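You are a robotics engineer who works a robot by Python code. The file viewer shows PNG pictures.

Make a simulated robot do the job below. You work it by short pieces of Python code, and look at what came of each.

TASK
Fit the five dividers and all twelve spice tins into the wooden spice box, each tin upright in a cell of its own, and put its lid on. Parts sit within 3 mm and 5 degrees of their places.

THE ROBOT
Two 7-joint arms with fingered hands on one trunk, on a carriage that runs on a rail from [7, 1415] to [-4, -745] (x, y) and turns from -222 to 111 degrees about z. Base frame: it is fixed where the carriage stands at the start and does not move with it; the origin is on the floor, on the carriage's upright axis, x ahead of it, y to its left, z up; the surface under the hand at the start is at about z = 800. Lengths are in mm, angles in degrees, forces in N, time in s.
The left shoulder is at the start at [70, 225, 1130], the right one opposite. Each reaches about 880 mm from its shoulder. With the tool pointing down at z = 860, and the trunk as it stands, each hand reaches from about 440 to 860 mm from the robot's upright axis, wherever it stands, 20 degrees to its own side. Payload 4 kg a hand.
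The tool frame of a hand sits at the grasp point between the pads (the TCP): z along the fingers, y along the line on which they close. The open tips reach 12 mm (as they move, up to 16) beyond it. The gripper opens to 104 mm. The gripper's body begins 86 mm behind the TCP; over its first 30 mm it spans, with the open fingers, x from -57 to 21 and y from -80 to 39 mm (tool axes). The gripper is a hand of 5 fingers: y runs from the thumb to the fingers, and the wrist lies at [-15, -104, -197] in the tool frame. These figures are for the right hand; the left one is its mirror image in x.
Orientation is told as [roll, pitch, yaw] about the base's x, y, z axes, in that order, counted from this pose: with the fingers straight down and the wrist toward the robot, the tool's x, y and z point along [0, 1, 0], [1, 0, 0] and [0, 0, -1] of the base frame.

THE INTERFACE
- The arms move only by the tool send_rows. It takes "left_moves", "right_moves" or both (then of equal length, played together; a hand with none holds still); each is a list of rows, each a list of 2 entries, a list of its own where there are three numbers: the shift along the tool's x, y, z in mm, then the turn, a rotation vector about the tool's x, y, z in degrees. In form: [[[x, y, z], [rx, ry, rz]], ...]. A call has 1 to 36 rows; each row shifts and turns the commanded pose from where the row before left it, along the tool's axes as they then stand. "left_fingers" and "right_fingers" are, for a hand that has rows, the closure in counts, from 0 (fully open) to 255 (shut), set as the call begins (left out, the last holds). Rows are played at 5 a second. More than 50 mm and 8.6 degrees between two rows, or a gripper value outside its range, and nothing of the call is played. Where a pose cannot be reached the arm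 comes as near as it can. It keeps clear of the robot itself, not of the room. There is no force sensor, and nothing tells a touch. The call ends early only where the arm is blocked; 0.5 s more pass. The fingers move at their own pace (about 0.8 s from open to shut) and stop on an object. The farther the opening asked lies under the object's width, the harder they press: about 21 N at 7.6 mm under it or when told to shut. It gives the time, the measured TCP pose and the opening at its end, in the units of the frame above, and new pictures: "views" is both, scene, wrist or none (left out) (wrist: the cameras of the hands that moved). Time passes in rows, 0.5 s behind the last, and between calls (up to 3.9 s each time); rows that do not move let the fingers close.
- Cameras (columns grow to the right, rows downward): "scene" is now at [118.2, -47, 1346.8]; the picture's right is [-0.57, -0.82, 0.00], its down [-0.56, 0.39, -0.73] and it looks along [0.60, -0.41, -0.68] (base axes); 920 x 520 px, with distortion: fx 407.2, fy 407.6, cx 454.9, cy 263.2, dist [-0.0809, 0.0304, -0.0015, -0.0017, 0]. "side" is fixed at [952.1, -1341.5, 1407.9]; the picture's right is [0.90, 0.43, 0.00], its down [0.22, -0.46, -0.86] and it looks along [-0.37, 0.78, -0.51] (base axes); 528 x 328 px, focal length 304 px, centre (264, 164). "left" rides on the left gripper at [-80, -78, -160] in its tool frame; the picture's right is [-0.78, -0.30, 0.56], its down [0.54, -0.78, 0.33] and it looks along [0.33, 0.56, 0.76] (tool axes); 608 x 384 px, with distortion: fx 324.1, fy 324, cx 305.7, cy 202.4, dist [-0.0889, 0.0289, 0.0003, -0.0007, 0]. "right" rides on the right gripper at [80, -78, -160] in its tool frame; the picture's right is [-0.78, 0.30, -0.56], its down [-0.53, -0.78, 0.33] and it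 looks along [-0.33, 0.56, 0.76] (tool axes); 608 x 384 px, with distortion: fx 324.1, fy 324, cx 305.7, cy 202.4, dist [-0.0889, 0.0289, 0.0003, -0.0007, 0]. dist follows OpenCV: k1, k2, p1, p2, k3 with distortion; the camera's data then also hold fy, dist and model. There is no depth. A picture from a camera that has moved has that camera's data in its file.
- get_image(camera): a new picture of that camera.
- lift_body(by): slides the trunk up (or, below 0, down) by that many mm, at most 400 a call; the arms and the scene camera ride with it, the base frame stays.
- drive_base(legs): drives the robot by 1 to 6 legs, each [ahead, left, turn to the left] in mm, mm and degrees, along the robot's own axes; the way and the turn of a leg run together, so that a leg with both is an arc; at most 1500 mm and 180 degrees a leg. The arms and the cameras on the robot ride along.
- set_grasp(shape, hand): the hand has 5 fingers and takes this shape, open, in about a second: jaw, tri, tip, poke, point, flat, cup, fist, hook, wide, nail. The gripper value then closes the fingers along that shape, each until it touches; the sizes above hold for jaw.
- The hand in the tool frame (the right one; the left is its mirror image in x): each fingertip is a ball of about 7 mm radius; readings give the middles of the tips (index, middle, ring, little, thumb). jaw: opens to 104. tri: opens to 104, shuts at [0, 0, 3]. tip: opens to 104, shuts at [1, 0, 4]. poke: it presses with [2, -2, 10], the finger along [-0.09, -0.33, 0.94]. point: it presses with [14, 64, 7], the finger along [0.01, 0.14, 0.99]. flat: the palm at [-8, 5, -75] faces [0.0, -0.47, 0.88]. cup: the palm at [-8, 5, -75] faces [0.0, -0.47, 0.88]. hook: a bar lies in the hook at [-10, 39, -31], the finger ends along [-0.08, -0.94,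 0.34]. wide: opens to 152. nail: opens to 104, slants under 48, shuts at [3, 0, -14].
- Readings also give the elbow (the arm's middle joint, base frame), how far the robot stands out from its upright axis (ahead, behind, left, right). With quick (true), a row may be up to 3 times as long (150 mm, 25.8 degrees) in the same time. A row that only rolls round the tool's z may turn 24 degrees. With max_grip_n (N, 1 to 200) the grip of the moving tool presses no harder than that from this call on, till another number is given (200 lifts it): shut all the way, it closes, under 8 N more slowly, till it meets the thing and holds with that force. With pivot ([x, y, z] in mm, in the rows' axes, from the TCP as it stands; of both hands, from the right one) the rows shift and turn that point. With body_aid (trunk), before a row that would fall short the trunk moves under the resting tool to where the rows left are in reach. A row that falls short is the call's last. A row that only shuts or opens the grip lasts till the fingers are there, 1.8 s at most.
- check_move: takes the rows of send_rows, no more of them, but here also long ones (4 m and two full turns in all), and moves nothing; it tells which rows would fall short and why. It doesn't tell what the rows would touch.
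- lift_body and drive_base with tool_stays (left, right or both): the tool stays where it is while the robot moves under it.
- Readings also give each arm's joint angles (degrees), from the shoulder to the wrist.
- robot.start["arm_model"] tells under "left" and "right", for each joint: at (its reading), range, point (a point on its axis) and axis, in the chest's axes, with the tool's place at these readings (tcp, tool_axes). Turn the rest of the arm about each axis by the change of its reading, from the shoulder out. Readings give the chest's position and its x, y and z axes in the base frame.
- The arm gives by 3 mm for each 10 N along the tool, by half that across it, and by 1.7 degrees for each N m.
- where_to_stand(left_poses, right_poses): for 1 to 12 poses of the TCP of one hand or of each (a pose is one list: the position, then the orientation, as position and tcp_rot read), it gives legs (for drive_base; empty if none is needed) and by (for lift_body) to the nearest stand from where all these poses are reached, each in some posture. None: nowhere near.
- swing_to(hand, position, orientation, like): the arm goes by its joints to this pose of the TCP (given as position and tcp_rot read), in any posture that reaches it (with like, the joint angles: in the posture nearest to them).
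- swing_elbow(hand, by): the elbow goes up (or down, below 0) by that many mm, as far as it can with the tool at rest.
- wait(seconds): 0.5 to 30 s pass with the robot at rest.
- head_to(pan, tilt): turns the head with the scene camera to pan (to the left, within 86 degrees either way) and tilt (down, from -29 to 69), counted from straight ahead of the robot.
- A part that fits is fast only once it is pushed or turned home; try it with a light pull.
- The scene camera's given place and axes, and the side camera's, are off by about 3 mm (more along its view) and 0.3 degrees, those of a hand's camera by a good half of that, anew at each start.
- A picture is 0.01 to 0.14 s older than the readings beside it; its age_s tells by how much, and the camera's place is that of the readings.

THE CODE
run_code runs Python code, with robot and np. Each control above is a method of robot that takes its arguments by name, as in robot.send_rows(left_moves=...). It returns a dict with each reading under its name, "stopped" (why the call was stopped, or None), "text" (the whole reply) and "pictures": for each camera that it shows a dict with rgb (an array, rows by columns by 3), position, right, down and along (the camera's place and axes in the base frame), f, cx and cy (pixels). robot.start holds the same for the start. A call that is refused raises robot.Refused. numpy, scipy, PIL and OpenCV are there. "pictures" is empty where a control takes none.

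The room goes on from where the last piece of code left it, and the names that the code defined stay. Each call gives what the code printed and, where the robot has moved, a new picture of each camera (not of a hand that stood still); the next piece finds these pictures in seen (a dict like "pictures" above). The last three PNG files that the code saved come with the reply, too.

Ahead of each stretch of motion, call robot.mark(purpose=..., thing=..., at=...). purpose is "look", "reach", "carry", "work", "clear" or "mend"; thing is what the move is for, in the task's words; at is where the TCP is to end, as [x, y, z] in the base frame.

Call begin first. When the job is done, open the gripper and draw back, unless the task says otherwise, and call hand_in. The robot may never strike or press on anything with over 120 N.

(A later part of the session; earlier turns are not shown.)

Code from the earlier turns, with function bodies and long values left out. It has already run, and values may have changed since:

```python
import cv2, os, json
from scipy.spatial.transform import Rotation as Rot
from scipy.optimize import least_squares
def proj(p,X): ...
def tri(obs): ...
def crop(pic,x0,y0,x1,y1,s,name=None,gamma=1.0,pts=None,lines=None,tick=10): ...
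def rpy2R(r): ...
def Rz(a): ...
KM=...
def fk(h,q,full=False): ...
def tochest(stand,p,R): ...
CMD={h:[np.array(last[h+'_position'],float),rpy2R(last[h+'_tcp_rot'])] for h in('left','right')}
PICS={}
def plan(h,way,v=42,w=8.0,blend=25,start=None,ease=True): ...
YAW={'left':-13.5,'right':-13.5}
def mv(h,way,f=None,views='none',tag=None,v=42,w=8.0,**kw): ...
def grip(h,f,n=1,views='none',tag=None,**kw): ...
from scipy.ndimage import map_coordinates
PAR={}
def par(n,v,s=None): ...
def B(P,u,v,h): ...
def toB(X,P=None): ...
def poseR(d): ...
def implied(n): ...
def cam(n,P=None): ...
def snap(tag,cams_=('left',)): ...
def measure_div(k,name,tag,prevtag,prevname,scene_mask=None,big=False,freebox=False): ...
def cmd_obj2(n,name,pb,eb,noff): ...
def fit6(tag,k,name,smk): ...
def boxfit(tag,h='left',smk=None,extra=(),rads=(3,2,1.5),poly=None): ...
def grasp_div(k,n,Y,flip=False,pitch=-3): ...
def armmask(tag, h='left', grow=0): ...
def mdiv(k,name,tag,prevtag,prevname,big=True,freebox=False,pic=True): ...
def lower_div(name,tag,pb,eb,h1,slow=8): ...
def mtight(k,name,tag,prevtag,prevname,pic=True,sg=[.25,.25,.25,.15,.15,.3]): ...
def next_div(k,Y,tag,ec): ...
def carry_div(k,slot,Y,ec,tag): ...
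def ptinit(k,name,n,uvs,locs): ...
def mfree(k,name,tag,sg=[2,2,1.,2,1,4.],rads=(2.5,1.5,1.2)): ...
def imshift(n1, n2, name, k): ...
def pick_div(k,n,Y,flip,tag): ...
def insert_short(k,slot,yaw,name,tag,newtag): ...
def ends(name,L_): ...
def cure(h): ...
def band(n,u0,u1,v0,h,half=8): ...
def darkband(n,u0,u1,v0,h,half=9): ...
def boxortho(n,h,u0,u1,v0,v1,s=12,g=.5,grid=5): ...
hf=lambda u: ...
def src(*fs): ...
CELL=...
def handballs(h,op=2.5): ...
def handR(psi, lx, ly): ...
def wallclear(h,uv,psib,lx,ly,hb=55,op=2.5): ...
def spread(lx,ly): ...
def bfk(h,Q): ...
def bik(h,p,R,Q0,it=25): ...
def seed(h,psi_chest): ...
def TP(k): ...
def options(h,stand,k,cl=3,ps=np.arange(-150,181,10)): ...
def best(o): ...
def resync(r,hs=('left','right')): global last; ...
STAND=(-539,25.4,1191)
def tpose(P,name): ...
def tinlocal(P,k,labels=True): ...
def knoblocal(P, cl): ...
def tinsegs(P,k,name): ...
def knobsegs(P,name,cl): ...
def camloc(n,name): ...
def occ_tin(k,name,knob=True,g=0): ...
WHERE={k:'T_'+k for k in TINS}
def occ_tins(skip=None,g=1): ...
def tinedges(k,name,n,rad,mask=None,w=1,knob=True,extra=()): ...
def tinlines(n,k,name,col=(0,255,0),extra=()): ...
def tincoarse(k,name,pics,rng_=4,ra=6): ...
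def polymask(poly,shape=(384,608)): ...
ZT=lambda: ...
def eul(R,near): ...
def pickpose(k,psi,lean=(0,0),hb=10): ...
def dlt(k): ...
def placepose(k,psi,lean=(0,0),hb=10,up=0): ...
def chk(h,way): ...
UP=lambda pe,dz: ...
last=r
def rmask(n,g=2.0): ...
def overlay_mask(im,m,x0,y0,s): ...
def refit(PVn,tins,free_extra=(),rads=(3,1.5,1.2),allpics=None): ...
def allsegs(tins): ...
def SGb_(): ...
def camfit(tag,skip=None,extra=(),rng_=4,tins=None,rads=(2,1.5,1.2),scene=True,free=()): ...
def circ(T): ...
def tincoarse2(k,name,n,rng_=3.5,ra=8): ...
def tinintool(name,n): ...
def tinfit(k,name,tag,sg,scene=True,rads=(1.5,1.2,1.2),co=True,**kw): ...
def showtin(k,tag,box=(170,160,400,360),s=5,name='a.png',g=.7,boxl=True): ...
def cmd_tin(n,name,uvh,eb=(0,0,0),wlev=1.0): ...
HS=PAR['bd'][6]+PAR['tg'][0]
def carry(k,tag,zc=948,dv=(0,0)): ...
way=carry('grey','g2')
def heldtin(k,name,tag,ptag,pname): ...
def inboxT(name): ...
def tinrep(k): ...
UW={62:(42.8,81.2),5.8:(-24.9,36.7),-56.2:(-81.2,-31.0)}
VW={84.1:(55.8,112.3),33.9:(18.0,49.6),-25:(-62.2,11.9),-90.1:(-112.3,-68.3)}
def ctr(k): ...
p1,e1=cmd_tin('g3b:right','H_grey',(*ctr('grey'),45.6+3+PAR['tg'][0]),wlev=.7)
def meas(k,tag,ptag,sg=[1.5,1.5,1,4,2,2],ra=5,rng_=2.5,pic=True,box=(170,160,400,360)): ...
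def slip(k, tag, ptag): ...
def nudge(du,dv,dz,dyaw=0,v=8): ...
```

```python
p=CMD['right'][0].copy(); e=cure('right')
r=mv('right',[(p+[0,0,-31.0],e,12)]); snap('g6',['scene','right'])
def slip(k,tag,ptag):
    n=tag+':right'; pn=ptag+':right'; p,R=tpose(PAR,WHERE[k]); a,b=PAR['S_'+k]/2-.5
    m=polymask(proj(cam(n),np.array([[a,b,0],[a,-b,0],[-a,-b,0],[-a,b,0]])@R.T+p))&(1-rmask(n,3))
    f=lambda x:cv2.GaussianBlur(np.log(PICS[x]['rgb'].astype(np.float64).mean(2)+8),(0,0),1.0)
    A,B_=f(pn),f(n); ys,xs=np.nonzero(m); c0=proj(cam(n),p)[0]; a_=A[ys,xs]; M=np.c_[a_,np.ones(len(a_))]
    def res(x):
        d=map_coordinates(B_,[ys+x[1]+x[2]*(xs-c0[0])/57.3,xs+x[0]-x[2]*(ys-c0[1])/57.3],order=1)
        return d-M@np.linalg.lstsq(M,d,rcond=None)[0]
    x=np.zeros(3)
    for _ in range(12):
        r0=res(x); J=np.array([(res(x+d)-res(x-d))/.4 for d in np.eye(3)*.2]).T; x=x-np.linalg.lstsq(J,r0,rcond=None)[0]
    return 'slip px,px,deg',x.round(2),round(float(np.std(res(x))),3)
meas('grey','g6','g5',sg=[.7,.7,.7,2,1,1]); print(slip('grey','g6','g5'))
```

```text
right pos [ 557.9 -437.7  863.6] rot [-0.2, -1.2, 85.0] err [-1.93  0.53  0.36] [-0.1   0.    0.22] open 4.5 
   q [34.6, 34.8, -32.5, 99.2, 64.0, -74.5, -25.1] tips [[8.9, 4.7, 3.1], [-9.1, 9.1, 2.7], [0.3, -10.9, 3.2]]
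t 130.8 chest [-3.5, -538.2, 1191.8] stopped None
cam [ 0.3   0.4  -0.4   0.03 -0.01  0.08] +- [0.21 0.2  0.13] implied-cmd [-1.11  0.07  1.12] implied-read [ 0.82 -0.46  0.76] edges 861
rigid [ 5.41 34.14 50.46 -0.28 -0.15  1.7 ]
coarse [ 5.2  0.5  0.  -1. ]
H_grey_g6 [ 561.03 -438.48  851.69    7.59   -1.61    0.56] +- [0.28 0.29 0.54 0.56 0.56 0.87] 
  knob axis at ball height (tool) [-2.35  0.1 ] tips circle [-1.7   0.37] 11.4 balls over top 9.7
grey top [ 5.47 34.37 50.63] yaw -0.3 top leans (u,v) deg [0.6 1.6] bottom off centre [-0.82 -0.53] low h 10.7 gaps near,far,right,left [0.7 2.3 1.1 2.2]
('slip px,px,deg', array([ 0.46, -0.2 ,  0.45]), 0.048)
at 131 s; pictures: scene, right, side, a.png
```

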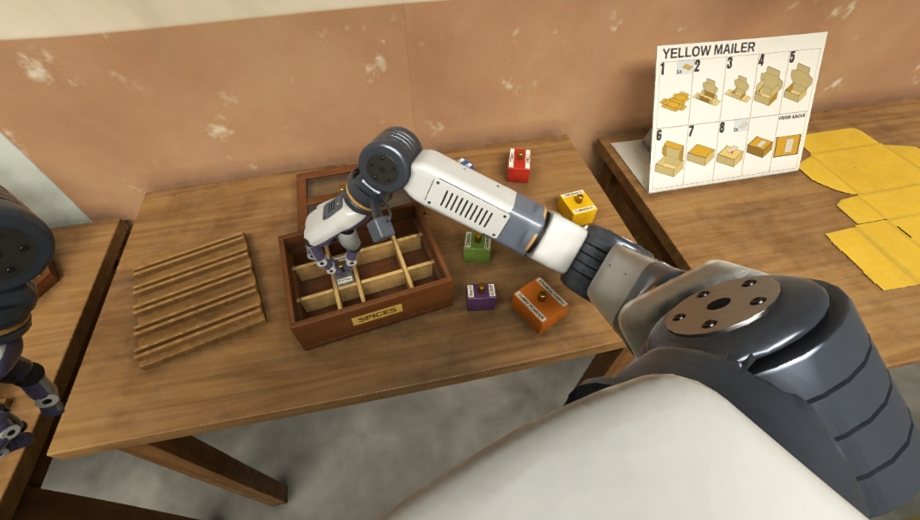

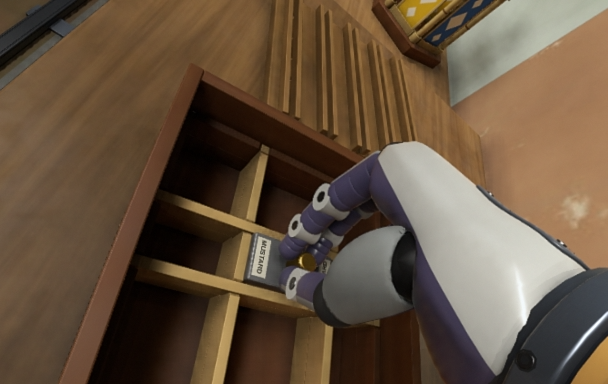

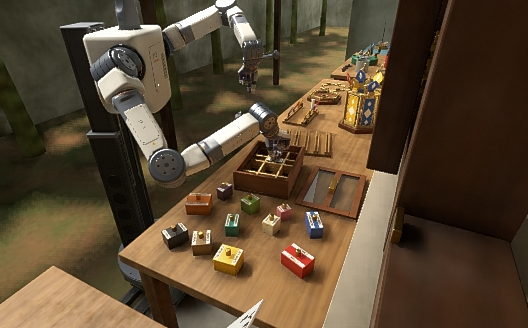

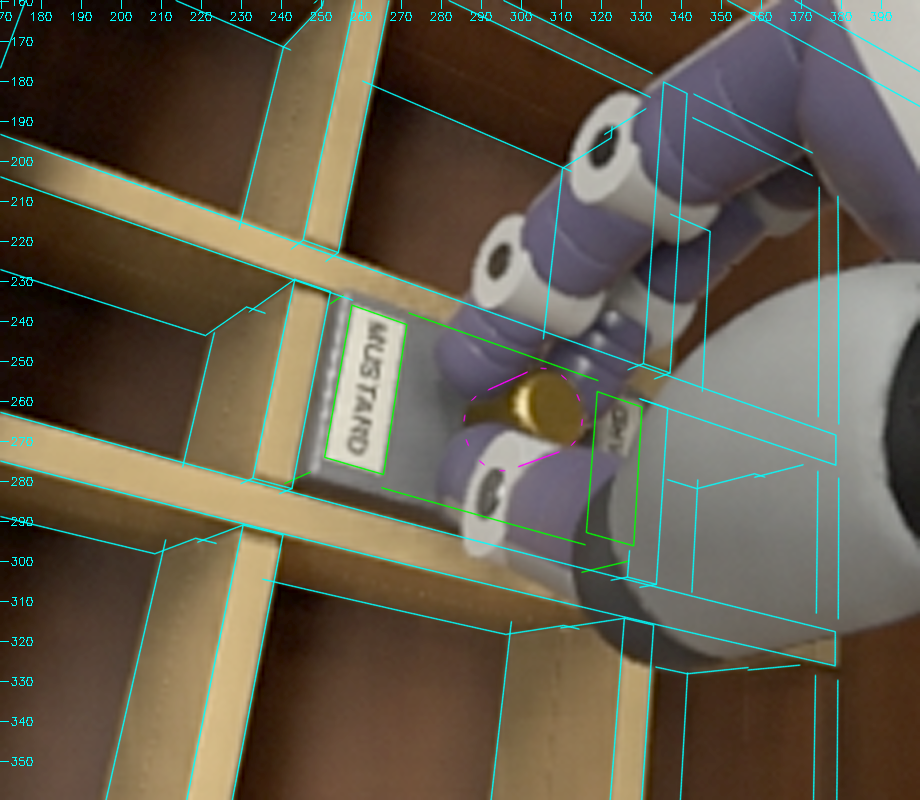

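```python
p=CMD['right'][0].copy(); e=cure('right')
robot.mark(purpose='clear',thing='grey spice tin',at=(p+[0,0,60]).round(1).tolist())
grip('right',212)
r=mv('right',[(p+[0,0,25],e,18),(p+[0,0,62],[0,0,e[2]],30)]); snap('g7',['scene','right'])
def simq(h,q0,poses,k=0,W=None):
    m=KM[h]; q=np.array(q0,float); lo,hi=m['rg'][:,0],m['rg'][:,1]; out=[]; W=np.ones(7) if W is None else W
    for p,R in poses:
        p,R=tochest(STAND,p,R)
        for it in range(4):
            pc,Rc,P,A=fk(h,q,True); e_=np.r_[(p-pc)/300,Rot.from_matrix(R@Rc.T).as_rotvec()]
            J=np.vstack([np.cross(A,pc-P).T/300,A.T]); Ji=(W[:,None]*J.T)@np.linalg.inv(J@(W[:,None]*J.T)+1e-5*np.eye(6))
            g=(np.exp(-(q-lo)/15)-np.exp(-(hi-q)/15))*k
            q=np.clip(q+np.degrees(Ji@e_+(np.eye(7)-Ji@J)@g),lo,hi)
        pc,Rc,P,A=fk(h,q,True); out.append((q.copy(),np.linalg.norm(p-pc),np.minimum(q-lo,hi-q).min(),Rz(STAND[1])@P[3]+[0,STAND[0],STAND[2]]))
    return out
c2=PICS['g2:right']['cmd']['right']; yw=YAW['right']; YAW['right']=5; pl_,_=plan('right',way,start=c2); YAW['right']=yw
o=simq('right',PICS['g2:right']['read']['right_joint angles'],pl_); print(o[-1],PICS['g3:right']['read']['right_joint angles'],PICS['g3:right']['read']['right_elbow'])
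```

```text
right pos [ 559.  -438.8  863.4] rot [-0.1, -1.2, 85.0] err [-0.83 -0.57  0.16] [-0.09  0.1   0.22] open 17.0 
   q [34.5, 34.8, -32.5, 99.2, 64.0, -74.5, -25.2] tips [[8.8, 16.7, 3.8], [-9.4, 15.4, 4.1], [0.1, -16.5, 2.7]]
t 132.2 chest [-3.2, -538.1, 1191.7] stopped None
right pos [ 558.9 -438.5  924. ] rot [0.0, -0.2, 85.0] err [-0.93 -0.27 -1.24] [ 0.2  -0.02  0.22] open 17.9 
   q [40.9, 35.2, -31.6, 102.0, 66.5, -81.9, -20.1] tips [[8.8, 16.7, 3.8], [-9.4, 15.4, 4.1], [0.4, -16.4, 2.8]]
t 133.7 chest [-3.0, -538.1, 1191.7] stopped None
(array([ 37.48,  34.87, -31.3 , 104.33,  59.91, -79.5 , -12.73]), np.float64(3.907339045345998e-13), np.float64(35.501859680811236), array([ 408.3 , -799.95,  975.27])) [37.6, 35.1, -31.2, 104.2, 60.2, -79.2, -12.8] [405.2, -803.3, 976.9]
at 134 s; pictures: scene, right, side
```

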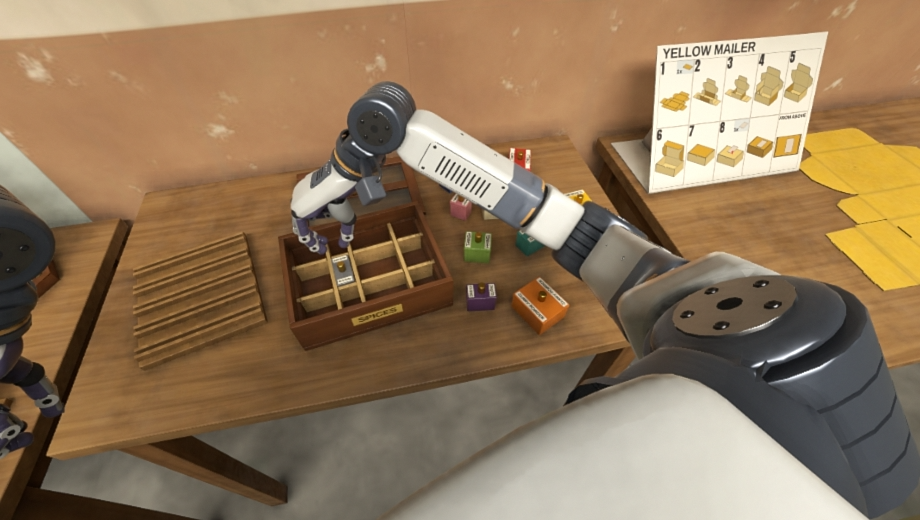

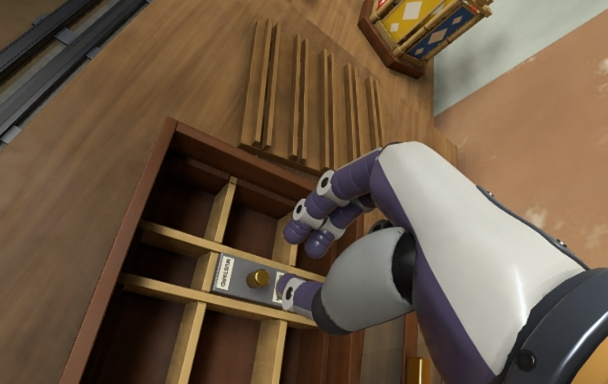

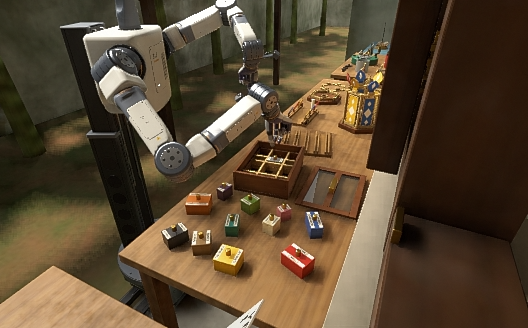

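```python
def seated(k,tag,pic=True):
    name='P_'+k; c=B(PAR,*ctr(k),HS); a=PAR['box'][2]; a+=180*np.round((PAR[WHERE[k]][3]-a)/180)
    par(name,[c[0],c[1],c[2],a,0,0]); WHERE[k]=name; camfit(tag,k)
    tinfit(k,name,tag,[2,2,3,3,2,2],ra=4,rng_=2.5); tinrep(k)
    if pic: showtin(k,tag,(170,190,380,370),4)
seated('grey','g7')
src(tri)
pi,Ri=implied('g3b:right')
for nm,a,b in[('idx DIP',(294.3,225),(322.5,252)),('idx PIP',(320.8,195.5),(312.2,242.7)),('thumb IP',(293,282.5),(344.2,245.8))]:
    X=tri([(cam('g3b:right'),a),(cam('g3b:scene'),b)]); X=X[0] if isinstance(X,tuple) else X; print(nm,Ri.T@(X-pi))
crop(cam('g3b:scene'),285,185,395,285,9,'b.png',gamma=.7);
```

```text
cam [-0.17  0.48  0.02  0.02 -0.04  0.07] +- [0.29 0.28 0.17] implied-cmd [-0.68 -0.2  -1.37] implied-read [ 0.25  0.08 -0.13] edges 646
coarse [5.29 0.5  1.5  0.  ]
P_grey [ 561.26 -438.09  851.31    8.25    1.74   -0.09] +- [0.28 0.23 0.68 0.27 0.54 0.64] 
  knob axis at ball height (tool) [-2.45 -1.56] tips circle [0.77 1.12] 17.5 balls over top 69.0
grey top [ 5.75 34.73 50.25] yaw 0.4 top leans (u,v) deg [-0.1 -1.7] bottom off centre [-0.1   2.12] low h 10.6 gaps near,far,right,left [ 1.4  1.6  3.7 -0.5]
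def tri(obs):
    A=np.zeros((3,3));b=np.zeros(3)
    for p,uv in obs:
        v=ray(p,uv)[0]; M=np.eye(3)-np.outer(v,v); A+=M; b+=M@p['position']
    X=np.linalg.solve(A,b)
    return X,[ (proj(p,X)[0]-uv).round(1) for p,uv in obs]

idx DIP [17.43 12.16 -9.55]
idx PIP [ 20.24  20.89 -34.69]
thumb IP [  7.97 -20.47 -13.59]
at 134 s; pictures: a.png, b.png
```

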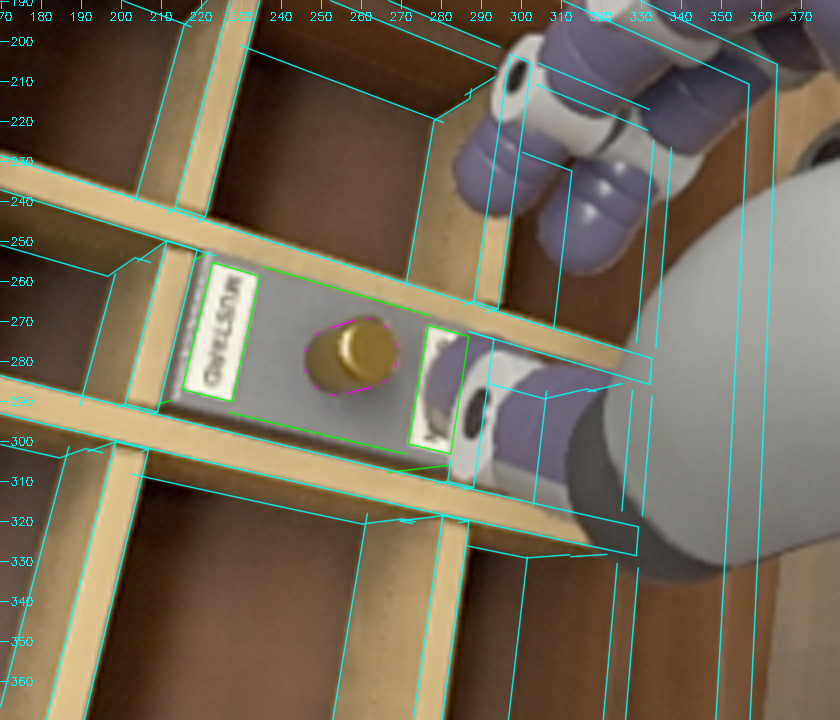

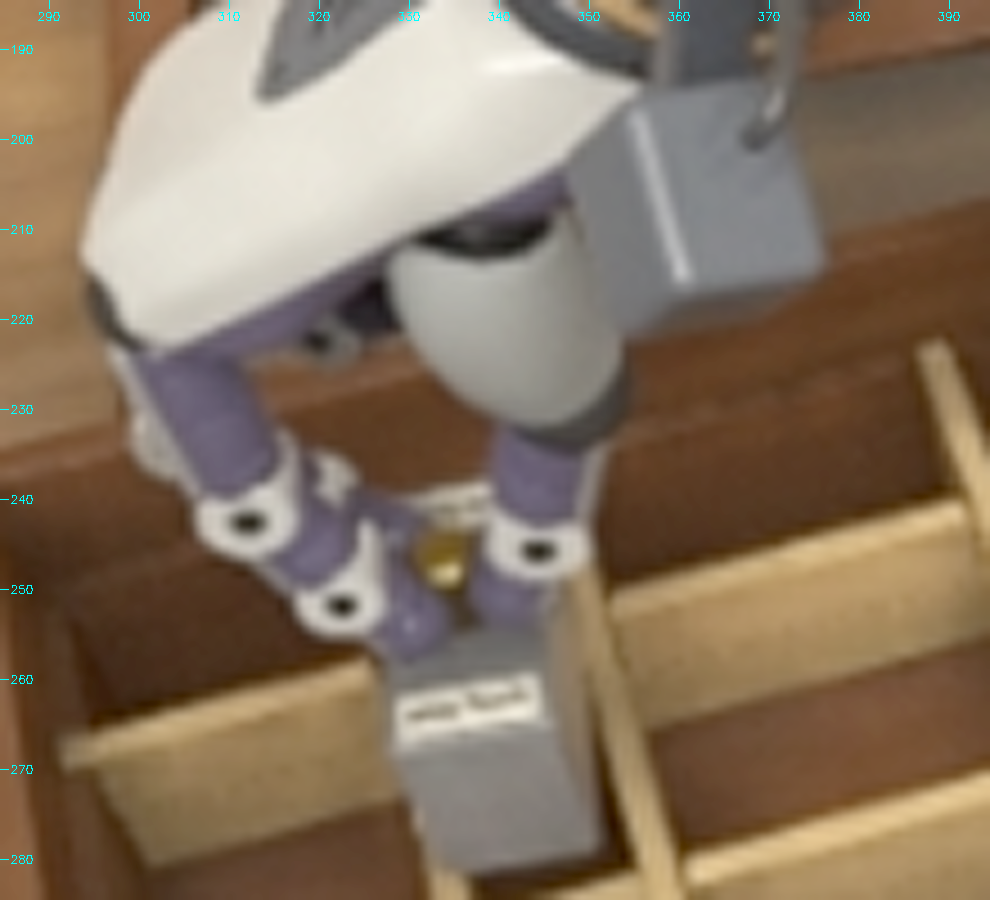

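```python
HS=49.8; HOV=45.6+6+PAR['tg'][0]; G=np.array([.3,-.3,4.0])
def handballs(h,op=14):
    ch=[[(9,op,4,7),(9.5,op+7,-9.5,8),(11,op+15,-34,9.3),(12,22,-70,11)],[(-9,op,4,7),(-9,op+10,-10,8),(-10,op+22,-35,9.3),(-11,22,-75,11)],[(0,-op,3.3,7),(0,-op-9.3,-13.6,8.5),(4,-38,-42,13)],[(-25,-7,-55,8),(-27,18,-53,9.5)],[(-37,-8,-62,8),(-43,14,-58,9.5)]]
    out=[]
    for c in ch:
        c=np.array(c,float)
        for i in range(len(c)-1): out+=[c[i]*(1-t)+c[i+1]*t for t in np.linspace(0,1,7)]
    for (x,y,z,r_,hw) in[(9.5,op+7,-9.5,7.5,7.5),(-9,op+10,-10,7.5,7.5),(0,-op-9.3,-13.6,8,7.5)]:
        out+=[(x+s*(hw-1),y+(r_-1)*np.cos(a),z+(r_-1)*np.sin(a),1) for s in(1,-1) for a in np.radians(np.arange(0,360,30))]
    return np.array(out,float)
def wallclear(h,uv,psib,lx,ly,hb=HS+10,op=13.5):
    Bl=handballs(h,op); R=handR(psib,lx,ly); X=(Bl[:,:3]-G)@R.T+[uv[0],uv[1],hb]
    du=86.9-np.abs(X[:,0]); dv=118-np.abs(X[:,1]); d=np.minimum(du,dv); dz=np.maximum(0,X[:,2]-73.5)
    return (np.where(d>0,np.hypot(d,dz),np.where(dz>0,dz,d))-Bl[:,3]).min()
def spread(lx,ly):
    R=handR(0,lx,ly); z=(np.array([[8.7,7.6,4.2],[-8.7,7.6,4.2],[0,-11.5,3.3]])@R.T)[:,2]; return z.max()-z.min()
PS=np.arange(-120,181,10)
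print('        ',' '.join('%4d'%p for p in PS))
for k in('blue','red','teal','brown','yellow','cream','green','black'):
    for l in[(0,0),(8,0),(-8,0),(0,10),(0,-10)]+([(12,0),(10,5),(10,-5)] if k in('cream','green','teal') else []):
        print('%-6s%-8s%3.1f'%(k,'%d,%d'%l,spread(*l)),' '.join('%3.0f'%wallclear('right',CELL[k],p,*l) for p in PS))
```

```text
-120 -110 -100  -90  -80  -70  -60  -50  -40  -30  -20  -10    0   10   20   30   40   50   60   70   80   90  100  110  120  130  140  150  160  170  180
blue  0,0     0.9   4   8  11   8   4  -0  -3  -6  -7  -8  -7  -6  -7  -8  -9  -9  -9  -7  -4  -1   3   8  11   8   4   0  -1  -2  -3  -4  -4
blue  8,0     3.5   7  10  11   7   3  -1  -4  -7  -8  -9  -9  -8  -9 -10 -12 -12 -11  -9  -6  -2   3   7  11   9   6   3   1   0  -0  -1  -1
blue  -8,0    1.8   2   6  11   8   4   1  -1  -3  -4  -4  -3  -2  -3  -4  -6  -6  -6  -5  -3   0   4   8  11   7   2  -2  -5  -7  -8  -8  -8
blue  0,10    3.0   2   6   8   4   1  -2  -5  -7  -8  -9  -8  -6  -6  -7  -8  -8  -7  -6  -3   1   5   9  11  10   6   3   0  -1  -3  -4  -5
blue  0,-10   3.0   7  11  12   9   6   2  -1  -4  -5  -6  -6  -5  -7  -9 -11 -11 -11  -9  -7  -3   0   4   9   5   2  -1  -4  -5  -6  -6  -5
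red   0,0     0.9   1   4   9  13  17  14  10   6   3   2   1   0   1   1   1   2   4   7  10  14  17  13   9   6   2   0  -1  -2  -1   0  -2
red   8,0     3.5  -0   4   8  13  17  15  11   9   6   5   5   5   4   5   5   5   7   9  12  15  17  13   9   5   2  -1  -3  -3  -4  -3  -6
red   -8,0    1.8   2   5   9  14  17  12   8   4   1  -1  -2  -3  -4  -3  -3  -1   1   4   7  11  16  14  10   6   4   2   1   0   1   3   2
red   0,10    3.0   3   7  11  15  17  16  12   8   5   3   2   1   0   0  -0   1   2   4   7  10  14  10   6   3   1  -1  -3  -3  -2  -1  -1
red   0,-10   3.0  -1   2   6  10  15  11   7   4   2   0  -0  -0   0   1   2   3   6   9  12  17  18  15  12   8   5   2   1  -0   0  -0  -3
teal  0,0     0.9   4   4   3   3   3  -0  -3  -6  -7  -8  -7  -6  -7  -8  -9  -9  -9  -7  -4  -1   3   1  -0  -1  -1  -0  -1  -2  -3  -4  -4
teal  8,0     3.5   7   7   7   7   3  -1  -4  -7  -8  -9  -9  -8  -9 -10 -12 -12 -11  -9  -6  -2  -1  -3  -4  -4  -3  -2  -0   0  -0  -1  -1
teal  -8,0    1.8   2  -0  -1  -1  -1  -0  -1  -3  -4  -4  -3  -2  -3  -4  -6  -6  -6  -5  -3   0   4   5   3   2   1  -2  -5  -7  -8  -8  -8
teal  0,10    3.0   2   5   4   3   1  -2  -5  -7  -8  -9  -8  -6  -6  -7  -8  -8  -7  -6  -3   1   2   2   1   1   1   2   0  -1  -3  -4  -5
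teal  0,-10   3.0   3   3   3   3   4   2  -1  -4  -5  -6  -6  -5  -7  -9 -11 -11 -11  -9  -7  -3   0   0  -1  -2  -2  -2  -4  -5  -6  -6  -5
teal  12,0    4.9   8   9   9   7   2  -2  -5  -7  -9 -10 -10 -10 -12 -14 -14 -13 -12  -9  -6  -3  -4  -5  -6  -6  -6  -4  -2   1   2   1   1
teal  10,5    4.9   6   9   9   5   1  -3  -5  -8  -9 -10 -10 -10  -9 -11 -12 -12 -10  -8  -5  -3  -2  -3  -4  -4  -3  -2   0   2   1   0  -0
teal  10,-5   4.9   8   7   7   8   4   0  -3  -6  -8  -9  -9  -9 -12 -13 -14 -13 -12 -10  -7  -4  -3  -5  -6  -6  -6  -5  -3   0   0  -0  -0
brown 0,0     0.9   1   4   3   3   3   4   5   6   3   2   1   0   1   1   1   2   3   2   1   2   3   1  -0  -1  -1  -0  -1  -2  -1   0  -2
brown 8,0     3.5  -0   4   7   7   7   7   8   9   6   5   5   5   4   5   5   5   2   0  -1  -1  -1  -3  -4  -4  -3  -2  -3  -3  -4  -3  -6
brown -8,0    1.8   2  -0  -1  -1  -1  -0   1   3   1  -1  -2  -3  -4  -3  -3  -1   1   4   4   4   6   5   3   2   1   2   1   0   1   3   2
brown 0,10    3.0   3   5   4   3   3   3   4   5   5   3   2   1   0   0  -0   1   2   1   0   1   2   2   1   1   1  -1  -3  -3  -2  -1  -1
brown 0,-10   3.0  -1   2   3   3   4   5   6   4   2   0  -0  -0   0   1   2   3   5   4   3   3   3   0  -1  -2  -2  -2  -0  -0   0  -0  -3
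yellow0,0     0.9   5   4   3   3   3   4   5   7  10  13  17  20  17  13   9   6   3   2   1   2   3   1  -0  -1  -1  -0   1   4   8  12  17
yellow8,0     3.5   8   7   7   7   7   7   8  10  12  15  19  20  16  12   8   5   2   0  -1  -1  -1  -3  -4  -4  -3  -2  -0   3   7  11  16
yellow-8,0    1.8   2  -0  -1  -1  -1  -0   1   3   6  10  14  19  17  13  10   7   5   4   4   4   6   5   3   2   1   2   3   5   9  13  17
yellow0,10    3.0   6   5   4   3   3   3   4   5   7  10  13  17  13   9   6   4   2   1   0   1   2   2   1   1   1   2   3   6  10  14  18
yellow0,-10   3.0   3   3   3   3   4   5   6   9  12  15  20  21  18  15  11   8   5   4   3   3   3   0  -1  -2  -2  -2  -0   2   5   9  13
cream 0,0     0.9  -5  -4  -3  -4  -5  -6  -6  -6  -7  -8  -7  -6  -7  -8  -9  -9  -9  -7  -4  -1  -2  -2  -2  -1  -1   0  -1  -2  -3  -4  -4
cream 8,0     3.5  -6  -6  -6  -8  -8  -9  -9  -8  -8  -9  -9  -8  -9 -10 -12 -12 -11  -9  -6  -2   2   2   2   2   3   3   1   0  -0  -1  -1
cream -8,0    1.8  -1  -1  -0  -1  -2  -3  -3  -3  -4  -4  -3  -2  -3  -4  -6  -6  -6  -5  -4  -5  -5  -5  -5  -5  -4  -2  -5  -7  -8  -8  -8
cream 0,10    3.0  -6  -5  -4  -4  -4  -5  -5  -7  -8  -9  -8  -6  -6  -7  -8  -8  -7  -6  -3   0  -1  -2  -3  -3  -2  -0   0  -1  -3  -4  -5
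cream 0,-10   3.0  -3  -3  -3  -5  -6  -8  -8  -8  -6  -6  -6  -5  -7  -9 -11 -11 -11  -9  -7  -3  -3  -2  -1   0   1  -1  -4  -5  -6  -6  -5
cream 12,0    4.9  -7  -7  -7  -9 -11 -11 -10  -9  -9 -10 -10 -10 -12 -14 -14 -13 -12  -9  -6  -3   2   3   4   4   5   5   3   2   2   1   1
cream 10,5    4.9  -7  -7  -7  -8  -8  -9  -9  -8  -9 -10 -10 -10  -9 -11 -12 -12 -10  -8  -5  -1   3   3   3   3   3   4   3   2   1   0  -0
cream 10,-5   4.9  -6  -6  -6  -9 -10 -11 -10  -9  -8  -9  -9  -9 -12 -13 -14 -13 -12 -10  -7  -4   0   3   3   4   5   3   1   1   0  -0  -0
green 0,0     0.9  -5  -4  -3  -4  -5  -6  -6  -6  -4  -1   1   0   1   1   1   2   3   1  -1  -1  -2  -2  -2  -1  -1   0  -1  -2  -1   0  -2
green 8,0     3.5  -6  -6  -6  -8  -8  -9  -9  -8  -6  -3   1   5   4   5   5   5   6   4   3   2   2   2   2   2   2  -1  -3  -3  -4  -3  -6
green -8,0    1.8  -1  -1  -0  -1  -2  -3  -3  -3  -2  -1  -2  -3  -4  -3  -3  -1   1  -2  -4  -5  -5  -5  -5  -5  -4  -1   1   0   1   3   2
green 0,10    3.0  -6  -5  -4  -4  -4  -5  -5  -4  -3   0   2   1   0   0  -0   1   2   3   1   0  -1  -2  -3  -3  -2  -1  -3  -3  -2  -1  -1
green 0,-10   3.0  -3  -3  -3  -5  -6  -8  -8  -8  -6  -4  -0  -0   0   1   2   3   2  -1  -2  -3  -3  -2  -1   0   1   2   1  -0   0  -0  -3
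green 12,0    4.9  -7  -7  -7  -9 -11 -11 -10  -9  -6  -4  -0   5   6   6   7   7   7   6   4   4   4   3   4   4   1  -2  -4  -5  -5  -6  -7
green 10,5    4.9  -7  -7  -7  -8  -8  -9  -9  -7  -5  -2   2   6   5   5   5   5   7   6   4   4   3   3   3   3  -1  -3  -5  -5  -5  -5  -6
green 10,-5   4.9  -6  -6  -6  -9 -10 -11 -10  -9  -7  -5  -1   3   5   6   6   7   6   4   3   2   2   3   3   4   2  -0  -2  -3  -4  -5  -6
black 0,0     0.9  -5  -4  -3  -4  -5  -6  -6  -6  -4  -1   2   6  11  14  11   7   3   1  -1  -1  -2  -2  -2  -1  -1   1   4   7  11  14  11
black 8,0     3.5  -6  -6  -6  -8  -8  -9  -9  -8  -6  -3   1   5  10  14  12   9   6   4   3   2   2   2   2   2   3   5   7   9  13  14  10
black -8,0    1.8  -1  -1  -0  -1  -2  -3  -3  -3  -2   0   3   7  11  14  10   5   1  -2  -4  -5  -5  -5  -5  -5  -4  -1   2   5   9  13  11
black 0,10    3.0  -6  -5  -4  -4  -4  -5  -5  -4  -3   0   4   8  12  14  13   9   5   3   1   0  -1  -2  -3  -3  -2  -0   2   5   8  11   7
black 0,-10   3.0  -3  -3  -3  -5  -6  -8  -8  -8  -6  -4  -0   3   7  12   8   4   2  -1  -2  -3  -3  -2  -1   0   1   3   6  10  14  15  12
at 134 s; pictures: none, as the robot has not moved
```

```python
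def placepose(k,psi,lean=(0,0),hb=10,up=0):
    R=handR(psi+dlt(k),*lean); return B(PAR,*ctr(k),HS+hb+up)-R@G,eul(R,psi+dlt(k))
def pk_for(k,psib): return psib+PAR['box'][2]-dlt(k)
SEQ=[('purple',58,(0,0)),('pink',92,(0,0)),('cream',120,(10,0)),('orange',150,(0,0)),('teal',85,(-8,0)),('green',35,(8,0)),('black',10,(0,0)),('red',-50,(4,0)),('blue',-90,(0,0)),('brown',-50,(4,0)),('yellow',-20,(0,0))]
def lin(a,b,st=25):
    n=max(1,int(np.ceil(max(np.linalg.norm(b[0]-a[0])/st,np.abs(b[1]-a[1]).max()/6))))
    return [(a[0]+(b[0]-a[0])*t,rpy2R(a[1]+(b[1]-a[1])*t)) for t in np.arange(1,n+1)/n]
def swivel(q,dz,p,R):
    q=np.array(q,float); pc,Rc=tochest(STAND,p,R); z0=fk('right',q,True)[2][3][2]
    for _ in range(400):
        p_,R_,P,A=fk('right',q,True)
        if abs(P[3][2]-z0-dz)<1: break
        J=np.vstack([np.cross(A,p_-P).T/300,A.T]); nv=np.linalg.svd(J)[2][-1]; s=(np.cross(A[:3],P[3]-P[:3])[:,2]@nv[:3])
        e_=np.r_[(pc-p_)/300,Rot.from_matrix(Rc@R_.T).as_rotvec()]
        q+=np.degrees(np.linalg.pinv(J)@e_+nv*np.clip((z0+dz-P[3][2])/s,-.02,.02))
    return q
def simseq(seq,q,cur,verbose=True):
    worst=[99,9999]
    for k,pb,l in seq:
        ps=pk_for(k,pb); a=pickpose(k,ps,l); b=placepose(k,ps,l); Z=lambda x,z:(np.r_[x[0][:2],z],x[1])
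        P1=lin(cur,Z(a,915))+lin(Z(a,915),a); P2=lin(a,Z(a,948))+lin(Z(a,948),Z(b,948))+lin(Z(b,948),b); P3=lin(b,Z(b,915))
        o=simq('right',q,P1+P2+P3); q=o[-1][0]; cur=Z(b,915); i=len(P1)-1; j=i+len(P2)
        mg=min(x[2] for x in o); ez=min(x[3][2] for x in o); worst=[min(worst[0],mg),min(worst[1],ez)]
        if verbose: print('  %-7s pick %4.0f'%(k,ps),o[i][0].round(0),o[i][3].round(0),'place',o[j][0].round(0),o[j][3].round(0),'mg %.0f err %.1f elbow zmin %.0f'%(mg,max(x[1] for x in o),ez))
    return worst,q
q0=last['right_joint angles']; cur=(CMD['right'][0],cure('right'))
for dz in(0,100,180):
    print(dz,simseq(SEQ,swivel(q0,dz,*CMD['right']),cur)[0])
```

```text
purple  pick  139 [ 16.  60. -20. 106.  99. -95. -86.] [ 345. -946. 1027.] place [ 28.  39. -37. 118.  46. -74.   9.] [ 377. -838.  961.] mg 13 err 0.0 elbow zmin 961
  pink    pick  144 [  64.   38.  -45.   33.   84. -111. -126.] [ 474. -780. 1080.] place [ 50.  34. -44.  78.  80. -75. -48.] [ 445. -773. 1015.] mg 0 err 11.7 elbow zmin 986
  cream   pick  113 [ 47.  56. -39.  63.  91. -92. -91.] [ 420. -894. 1067.] place [ 53.  41. -45.  74.  86. -94. -80.] [ 450. -811. 1042.] mg 13 err 0.0 elbow zmin 1036
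  orange  pick   84 [ 17. 108. -61. 124. 138. -23. -82.] [  285. -1016.  1279.] place [  52.   30.  -43.   71.   88. -110.  -99.] [ 451. -751. 1018.] mg 0 err 5.6 elbow zmin 1018
  teal    pick  107 [  7.  69.  -8.  78. 115. -87. -94.] [ 328. -982. 1069.] place [ 46.  29. -40.  79.  77. -68. -42.] [ 432. -756.  991.] mg 2 err 0.0 elbow zmin 991
  green   pick  107 [ 28.  64. -30.  94.  94. -80. -67.] [ 370. -947. 1060.] place [ 26.  60. -38. 125.  48. -74.  32.] [ 368. -933. 1036.] mg 16 err 0.0 elbow zmin 1010
  black   pick   74 [ 54. 113. -95. 106. 146. -41. -97.] [  211. -1042.  1258.] place [-53. 147.  -1. 122. 164.  36. -11.] [ 456. -777. 1346.] mg 0 err 28.4 elbow zmin 1073
  red     pick   20 [-66. 124.  17.  59. 159. -22. -33.] [ 448. -884. 1253.] place [-66. 147.  46. 116.  75. -81. 158.] [ 481. -751. 1298.] mg 0 err 121.6 elbow zmin 1253
  blue    pick  -60 [-66. 147.  24.  62.  95. -60. 118.] [ 482. -757. 1292.] place [-66. 147.  47.  79.  99. -88. 161.] [ 481. -751. 1298.] mg 0 err 153.4 elbow zmin 1288
  brown   pick  -18 [-38.  50.  38. 121.  36. -77.  47.] [  169. -1004.  1015.] place [-66. 147.  55. 106.  81. -85. 160.] [ 480. -750. 1300.] mg 0 err 170.4 elbow zmin 1015
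  yellow  pick  -14 [-37.  69.  28. 104.  42. -59.  52.] [  248. -1025.  1089.] place [-66. 147.  51. 105.  62. -75. 134.] [ 480. -750. 1299.] mg 0 err 157.6 elbow zmin 1089
0 [np.float64(0.0), np.float64(960.5975197324453)]
  purple  pick  139 [ 46.  74. -63. 106. 113. -77. -91.] [ 377. -965. 1119.] place [ 53.  52. -69. 118.  51. -57.  25.] [ 434. -867. 1061.] mg 22 err 0.0 elbow zmin 1061
  pink    pick  144 [  69.   41.  -68.   33.  104. -105. -127.] [ 479. -790. 1103.] place [ 63.  41. -68.  78.  96. -62. -48.] [ 469. -795. 1074.] mg 3 err 0.0 elbow zmin 1074
  cream   pick  113 [ 61.  62. -65.  63. 106. -83. -92.] [ 428. -907. 1111.] place [ 65.  47. -68.  74. 100. -83. -81.] [ 465. -828. 1093.] mg 23 err 0.0 elbow zmin 1093
  orange  pick   84 [ 45. 105. -83. 124. 122. -30. -69.] [  259. -1034.  1242.] place [  63.   37.  -65.   71.  104.  -98. -101.] [ 472. -773. 1070.] mg 11 err 0.0 elbow zmin 1070
  teal    pick  107 [  38.   81.  -57.   78.  134.  -74. -103.] [ 348. -992. 1144.] place [ 59.  38. -64.  79.  93. -53. -41.] [ 463. -784. 1052.] mg 15 err 0.0 elbow zmin 1052
  green   pick  107 [ 51.  72. -63.  94. 105. -68. -69.] [ 386. -958. 1122.] place [ 51.  68. -68. 125.  51. -63.  42.] [ 396. -942. 1107.] mg 16 err 0.0 elbow zmin 1077
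  black   pick   74 [  66.  114. -102.  106.  138.  -44.  -91.] [  195. -1048.  1236.] place [ 35.  58. -49. 120.  32. -76.  61.] [ 389. -914. 1041.] mg 13 err 0.0 elbow zmin 1041
  red     pick   20 [ 44.  63. -39.  59.  74. -54.  -8.] [ 401. -927. 1083.] place [  73.   38.  -92.  114.   53. -111.  142.] [ 484. -771. 1106.] mg 0 err 34.8 elbow zmin 1055
  blue    pick  -60 [ 77.  43. -91.  59.  51. -86. 108.] [ 484. -797. 1130.] place [  82.   23. -100.   72.   72. -110.  156.] [ 496. -682. 1143.] mg 0 err 12.4 elbow zmin 1130
  brown   pick  -18 [  91.  108. -116.  121.   41.  -55.   76.] [  220. -1047.  1181.] place [  82.   18. -101.   99.   64. -106.  149.] [ 491. -652. 1142.] mg 2 err 0.0 elbow zmin 1142
  yellow  pick  -14 [  92.   98. -116.  104.   46.  -46.   69.] [  279. -1031.  1181.] place [  84.   24. -105.   99.   49.  -91.  119.] [ 497. -685. 1155.] mg 6 err 0.0 elbow zmin 1155
100 [np.float64(0.0), np.float64(1040.9425168162381)]
  purple  pick  139 [ 72.  75. -93. 106. 119. -70. -94.] [ 389. -961. 1157.] place [ 76.  54. -97. 118.  52. -46.  36.] [ 461. -861. 1135.] mg 22 err 0.0 elbow zmin 1135
  pink    pick  144 [  76.   42.  -91.   33.  122.  -99. -129.] [ 485. -792. 1128.] place [ 79.  43. -95.  78. 114. -49. -52.] [ 486. -796. 1140.] mg 10 err 0.0 elbow zmin 1128
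  cream   pick  113 [ 78.  63. -94.  63. 120. -75. -95.] [ 437. -907. 1154.] place [ 81.  49. -95.  74. 115. -72. -84.] [ 477. -829. 1150.] mg 31 err 0.0 elbow zmin 1150
  orange  pick   84 [  78.  106. -109.  124.  112.  -38.  -62.] [  233. -1045.  1201.] place [  78.   39.  -93.   71.  121.  -86. -106.] [ 490. -776. 1135.] mg 15 err 0.0 elbow zmin 1135
  teal    pick  107 [  70.   83.  -95.   78.  141.  -71. -106.] [ 357. -989. 1167.] place [ 77.  41. -95.  79. 114. -38. -46.] [ 487. -785. 1129.] mg 23 err 0.0 elbow zmin 1129
  green   pick  107 [ 80.  74. -99.  94. 115. -60. -73.] [ 398. -954. 1167.] place [  82.   69. -103.  125.   52.  -54.   50.] [ 416. -935. 1166.] mg 16 err 0.0 elbow zmin 1157
  black   pick   74 [  94.  118. -117.  106.  121.  -55.  -79.] [  160. -1052.  1172.] place [ 75.  64. -97. 120.  36. -64.  79.] [ 431. -913. 1145.] mg 13 err 0.0 elbow zmin 1145
  red     pick   20 [ 75.  69. -93.  59.  98. -40.  -7.] [ 416. -934. 1153.] place [  78.   37.  -98.  114.   56. -108.  145.] [ 490. -767. 1128.] mg 0 err 0.3 elbow zmin 1128
  blue    pick  -60 [ 79.  43. -97.  59.  54. -84. 109.] [ 486. -796. 1140.] place [  82.   23. -100.   72.   73. -110.  156.] [ 496. -682. 1144.] mg 0 err 9.6 elbow zmin 1140
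  brown   pick  -18 [  91.  108. -117.  121.   41.  -55.   76.] [  220. -1047.  1180.] place [  82.   18. -102.   99.   64. -106.  149.] [ 491. -652. 1143.] mg 2 err 0.0 elbow zmin 1143
  yellow  pick  -14 [  92.   98. -116.  104.   46.  -46.   69.] [  279. -1031.  1181.] place [  85.   24. -106.   99.   49.  -91.  120.] [ 498. -685. 1156.] mg 6 err 0.0 elbow zmin 1156
180 [np.float64(0.0), np.float64(1127.7039712808928)]
at 134 s; pictures: none, as the robot has not moved
```

```python
def simseq(seq,q,cur,verbose=True,zc=938):
    worst=[99,9999]; out=[]
    for k,pb,l,*dd in seq:
        ps=pk_for(k,pb); a=pickpose(k,ps,l); b=placepose(k,ps,l); Z=lambda x,z:(np.r_[x[0][:2],z],x[1])
        if dd: a=pickpose(k,ps+dd[0],l)
        P1=lin(cur,Z(a,900))+lin(Z(a,900),a); P2=lin(a,Z(a,900))+lin(Z(a,900),(np.r_[(a[0]*.8+b[0]*.2)[:2],zc],a[1]*.8+b[1]*.2))+lin((np.r_[(a[0]*.8+b[0]*.2)[:2],zc],a[1]*.8+b[1]*.2),Z(b,zc))+lin(Z(b,zc),b); P3=lin(b,Z(b,910))
        o=simq('right',q,P1+P2+P3); q=o[-1][0]; cur=Z(b,910); i=len(P1)-1; j=i+len(P2)
        w=min(o,key=lambda x:x[2]); mg=w[2]; ez=min(x[3][2] for x in o); worst=[min(worst[0],mg),min(worst[1],ez)]
        m=KM['right']; jj=np.minimum(w[0]-m['rg'][:,0],m['rg'][:,1]-w[0]).argmin()+1
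        if verbose: print('  %-7s pick %4.0f'%(k,a[1][2]),o[i][0].round(0),'place %4.0f'%b[1][2],o[j][0].round(0),'mg %.0f (j%d) err %.1f elbow zmin %.0f wall %.1f'%(mg,jj,max(x[1] for x in o),ez,wallclear('right',CELL[k],pb,*l)))
    return worst,q,cur
q1=swivel(q0,170,*CMD['right'])
SA=[('purple',55,(0,0)),('pink',85,(0,8)),('cream',118,(10,0)),('orange',150,(0,0)),('teal',85,(-8,0)),('brown',80,(-8,0)),('green',35,(8,0)),('black',15,(0,0))]
w,q2,cur2=simseq(SA,q1,cur)
for tail in([('red',-35,(8,0)),('blue',-90,(8,0)),('yellow',-10,(0,0))],[('red',-25,(8,0)),('yellow',-10,(0,0)),('blue',-85,(5,-5))],[('red',-30,(8,0)),('yellow',-10,(0,0)),('blue',92,(0,0),-180)]):
    simseq(tail,q2,cur2); print()
```

```text
purple  pick  136 [ 69.  76. -90. 107. 118. -69. -92.] place   63 [ 72.  54. -93. 119.  49. -49.  39.] mg 21 (j4) err 0.0 elbow zmin 1123 wall 8.2
  pink    pick  137 [  73.   51.  -86.   47.  125.  -89. -124.] place   93 [ 80.  46. -97.  89.  96. -39. -34.] mg 24 (j6) err 0.0 elbow zmin 1127 wall 7.1
  cream   pick  111 [ 77.  64. -93.  64. 119. -74. -93.] place  126 [ 80.  49. -93.  74. 114. -72. -82.] mg 33 (j6) err 0.0 elbow zmin 1147 wall 3.7
  orange  pick   84 [  74.  106. -106.  124.  113.  -37.  -63.] place  158 [  78.   39.  -92.   71.  120.  -86. -105.] mg 17 (j4) err 0.0 elbow zmin 1131 wall 46.7
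  teal    pick  107 [  68.   83.  -92.   78.  141.  -71. -106.] place   93 [ 76.  41. -94.  79. 113. -39. -45.] mg 23 (j5) err 0.0 elbow zmin 1126 wall 5.6
  brown   pick  112 [  65.   90.  -94.   73.  143.  -81. -120.] place   88 [ 72.  50. -94. 109.  75. -33.  -2.] mg 21 (j5) err 0.0 elbow zmin 1119 wall 5.8
  green   pick  107 [ 73.  74. -91.  94. 113. -61. -72.] place   43 [ 75.  70. -96. 125.  52. -56.  49.] mg 16 (j4) err 0.0 elbow zmin 1144 wall 6.0
  black   pick   79 [  85.  115. -112.  104.  127.  -54.  -87.] place   23 [ 68.  66. -88. 120.  37. -62.  71.] mg 14 (j4) err 0.0 elbow zmin 1131 wall 12.9
  red     pick   35 [ 70.  64. -81.  47. 106. -52. -33.] place  -27 [  74.   43.  -93.  118.   50. -102.  128.] mg 7 (j6) err 0.0 elbow zmin 1117 wall 5.7
  blue    pick  -60 [ 76.  44. -88.  56.  57. -84. 102.] place  -82 [  76.   29.  -88.   77.   67. -109.  155.] mg 0 (j6) err 7.0 elbow zmin 1117 wall 7.2
  yellow  pick   -4 [  76.   99. -103.  102.   52.  -37.   57.] place   -2 [ 77.  28. -96. 102.  40. -91. 106.] mg 2 (j6) err 0.0 elbow zmin 1117 wall 19.9

  red     pick   45 [ 70.  61. -80.  41. 111. -57. -49.] place  -17 [ 74.  45. -94. 120.  48. -97. 119.] mg 12 (j6) err 0.0 elbow zmin 1122 wall 4.8
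  yellow  pick   -4 [  74.   98. -101.  102.   52.  -36.   57.] place   -2 [ 75.  28. -94. 102.  39. -91. 105.] mg 16 (j4) err 0.0 elbow zmin 1111 wall 19.9
  blue    pick  -55 [ 73.  49. -85.  66.  50. -80. 105.] place  -77 [  75.   29.  -88.   82.   60. -110.  155.] mg 0 (j6) err 10.2 elbow zmin 1112 wall 6.7

  red     pick   40 [ 70.  62. -81.  44. 109. -54. -41.] place  -22 [ 74.  44. -94. 119.  49. -99. 123.] mg 9 (j6) err 0.0 elbow zmin 1120 wall 5.2
  yellow  pick   -4 [  74.   98. -101.  102.   52.  -36.   57.] place   -2 [ 75.  28. -94. 102.  39. -92. 105.] mg 14 (j6) err 0.0 elbow zmin 1110 wall 19.9
  blue    pick  -58 [ 74.  43. -87.  60.  48. -86. 106.] place  100 [ 71.  50. -83.  81. 109. -56. -55.] mg 19 (j6) err 0.0 elbow zmin 1118 wall 8.4
at 134 s; pictures: none, as the robot has not moved
```

```python
for b in[('blue',80,(0,12)),('blue',76,(0,13)),('blue',78,(-5,12))]:
    simseq([('purple',55,(0,0)),b,('pink',85,(0,8))],q1,cur); print(spread(*b[2]))
```

```text
purple  pick  136 [ 69.  76. -90. 107. 118. -69. -92.] place   63 [ 72.  54. -93. 119.  49. -49.  39.] mg 21 (j4) err 0.0 elbow zmin 1123 wall 8.2
  blue    pick  110 [  76.   30.  -80.    2.  126.  -89. -128.] place   88 [ -66.  -23. -147.    2. -164. -115.  172.] mg 0 (j4) err 1277.6 elbow zmin 1081 wall 5.7
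  pink    pick  137 [ -66.  -23. -147.    2. -164. -115.  172.] place   93 [ -66.  -23. -147.    2. -164. -115.  172.] mg 0 (j1) err 1192.2 elbow zmin 1081 wall 7.1
3.617663420229012
  purple  pick  136 [ 69.  76. -90. 107. 118. -69. -92.] place   63 [ 72.  54. -93. 119.  49. -49.  39.] mg 21 (j4) err 0.0 elbow zmin 1123 wall 8.2
  blue    pick  106 [  73.   44.  -80.   25.  126.  -77. -114.] place   84 [ 79.  56. -98.  99.  79. -36. -17.] mg 23 (j4) err 0.0 elbow zmin 1117 wall 4.2
  pink    pick  137 [  74.   52.  -88.   47.  126.  -88. -124.] place   93 [ 81.  46. -99.  89.  97. -38. -34.] mg 24 (j6) err 0.0 elbow zmin 1130 wall 7.1
3.914148345583251
  purple  pick  136 [ 69.  76. -90. 107. 118. -69. -92.] place   63 [ 72.  54. -93. 119.  49. -49.  39.] mg 21 (j4) err 0.0 elbow zmin 1123 wall 8.2
  blue    pick  109 [  75.   29.  -78.    2.  129.  -92. -129.] place   86 [ 110.   45. -146.   98.  146.   -6.  -65.] mg 0 (j4) err 701.2 elbow zmin 913 wall 5.3
  pink    pick  137 [  89.   49. -124.   47.  150.  -81. -132.] place   93 [ 106.   36. -139.   89.  139.  -18.  -56.] mg 5 (j3) err 0.0 elbow zmin 1177 wall 7.1
3.613060011307616
at 134 s; pictures: none, as the robot has not moved
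```

```python
SB=[('black',15,(0,0)),('red',-27,(8,0)),('blue',92,(0,0),-180),('pink',85,(0,8)),('purple',57,(0,0)),('cream',118,(10,0)),('orange',150,(0,0)),('teal',85,(-8,0)),('brown',80,(-8,0)),('green',35,(8,0)),('yellow',0,(0,0))]
for dz in(130,170): print(simseq(SB,swivel(q0,dz,*CMD['right']),cur)[0])
```

```text
black   pick   79 [  64.  113. -100.  104.  140.  -47.  -95.] place   23 [ 37.  61. -51. 120.  35. -71.  57.] mg 15 (j4) err 0.0 elbow zmin 1055 wall 12.9
  red     pick   43 [ 55.  57. -43.  42.  86. -65. -44.] place  -19 [  52.   42.  -67.  120.   36. -110.  107.] mg 0 (j6) err 16.8 elbow zmin 1032 wall 4.9
  blue    pick  -58 [ 62.  41. -62.  60.  31. -93.  98.] place  100 [ 58.  47. -62.  81.  97. -65. -53.] mg 1 (j6) err 0.0 elbow zmin 1052 wall 8.4
  pink    pick  137 [  62.   49.  -59.   47.  107.  -96. -120.] place   93 [ 59.  44. -66.  89.  81. -55. -34.] mg 16 (j6) err 0.0 elbow zmin 1066 wall 7.1
  purple  pick  138 [ 46.  74. -63. 106. 113. -76. -90.] place   65 [ 53.  52. -69. 118.  51. -58.  26.] mg 22 (j4) err 0.0 elbow zmin 1061 wall 9.0
  cream   pick  111 [ 60.  62. -64.  64. 105. -82. -90.] place  126 [ 64.  47. -67.  74.  99. -83. -79.] mg 25 (j4) err 0.0 elbow zmin 1089 wall 3.7
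  orange  pick   84 [ 43. 105. -81. 124. 123. -29. -70.] place  158 [  63.   37.  -65.   71.  103.  -98. -100.] mg 12 (j6) err 0.0 elbow zmin 1069 wall 46.7
  teal    pick  107 [  37.   81.  -56.   78.  134.  -75. -102.] place   93 [ 58.  38. -64.  79.  92. -53. -41.] mg 15 (j6) err 0.0 elbow zmin 1052 wall 5.6
  brown   pick  112 [  31.   89.  -59.   73.  142.  -81. -120.] place   88 [ 48.  46. -62. 109.  69. -50. -10.] mg 21 (j5) err 0.0 elbow zmin 1030 wall 5.8
  green   pick  107 [ 46.  71. -57.  94. 104. -70. -69.] place   43 [ 46.  68. -62. 125.  51. -65.  40.] mg 16 (j4) err 0.0 elbow zmin 1055 wall 6.0
  yellow  pick    6 [ 38. 100. -71. 100.  63. -25.  44.] place    8 [ 55.  29. -70. 105.  24. -94.  81.] mg 13 (j6) err 0.0 elbow zmin 1022 wall 16.5
[np.float64(0.0), np.float64(1022.2081960395083)]
  black   pick   79 [  79.  114. -109.  104.  131.  -52.  -89.] place   23 [ 60.  65. -79. 120.  37. -64.  68.] mg 15 (j4) err 0.0 elbow zmin 1115 wall 12.9
  red     pick   43 [ 66.  61. -71.  42. 104. -58. -45.] place  -19 [  67.   45.  -86.  120.   45. -102.  117.] mg 6 (j6) err 0.0 elbow zmin 1094 wall 4.9
  blue    pick  -58 [ 72.  43. -82.  60.  44. -88. 104.] place  100 [ 69.  50. -79.  81. 107. -58. -55.] mg 10 (j6) err 0.0 elbow zmin 1109 wall 8.4
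  pink    pick  137 [  68.   51.  -74.   47.  117.  -92. -122.] place   93 [ 71.  46. -84.  89.  89. -46. -33.] mg 20 (j6) err 0.0 elbow zmin 1111 wall 7.1
  purple  pick  138 [ 62.  75. -82. 106. 116. -72. -92.] place   65 [ 66.  54. -86. 118.  51. -51.  33.] mg 22 (j4) err 0.0 elbow zmin 1105 wall 9.0
  cream   pick  111 [ 70.  64. -82.  64. 114. -77. -92.] place  126 [ 74.  49. -83.  74. 108. -76. -80.] mg 25 (j4) err 0.0 elbow zmin 1126 wall 3.7
  orange  pick   84 [ 62. 105. -96. 124. 116. -34. -65.] place  158 [  72.   39.  -81.   71.  114.  -91. -103.] mg 17 (j4) err 0.0 elbow zmin 1107 wall 46.7
  teal    pick  107 [  57.   82.  -79.   78.  138.  -72. -105.] place   93 [ 69.  40. -82.  79. 105. -44. -43.] mg 23 (j6) err 0.0 elbow zmin 1098 wall 5.6
  brown   pick  112 [  53.   90.  -81.   73.  143.  -81. -120.] place   88 [ 63.  50. -81. 109.  73. -39.  -5.] mg 21 (j5) err 0.0 elbow zmin 1086 wall 5.8
  green   pick  107 [ 63.  74. -78.  94. 110. -64. -71.] place   43 [ 64.  70. -83. 125.  52. -59.  46.] mg 16 (j4) err 0.0 elbow zmin 1111 wall 6.0
  yellow  pick    6 [ 61.  99. -90. 100.  63. -28.  40.] place    8 [ 68.  31. -85. 105.  33. -89.  91.] mg 17 (j4) err 0.0 elbow zmin 1078 wall 16.5
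[np.float64(6.273166563772435), np.float64(1077.8623360565828)]
at 134 s; pictures: none, as the robot has not moved
```

```python
print(simseq(SB,swivel(q0,200,*CMD['right']),cur,verbose=False)[0])
PLAN={s[0]:s[1:] for s in SB}
def pickof(k):
    pb,l,*dd=PLAN[k]; return pickpose(k,pk_for(k,pb)+(dd[0] if dd else 0),l)
def reachway(k,off=(0,0,0),top=915,hover=None):
    a=pickof(k); a=(a[0]+off,a[1]); p0=CMD['right'][0]; e0=cure('right'); d=a[0]-p0; d[2]=0; L=np.linalg.norm(d); u=d/L
    way=[(np.r_[(a[0]-u*20)[:2],max(top-12,905)],e0+(a[1]-e0)*.93),(a[0]+[0,0,26],a[1],30)]
    if hover is None: way.append((a[0],a[1],16))
    return way
a=pickof('black'); robot.mark(purpose='reach',thing='black spice tin',at=a[0].round(1).tolist())
r=robot.swing_elbow(hand='right',by=200); last=r; print(r['right_elbow'],r['right_joint angles'],r['right_position'],r['right_tcp_rot'],CMD['right'][0],r['stopped'])
```

```text
[np.float64(14.510940066945864), np.float64(1123.0755174952712)]
[470.9, -843.9, 1183.3] [89.3, 51.6, -101.1, 101.9, 95.1, -42.2, -13.1] [559.3, -438.0, 924.4] [0.0, -0.2, 85.0] [ 559.83 -438.23  925.24] None
at 136 s; pictures: scene, side
```

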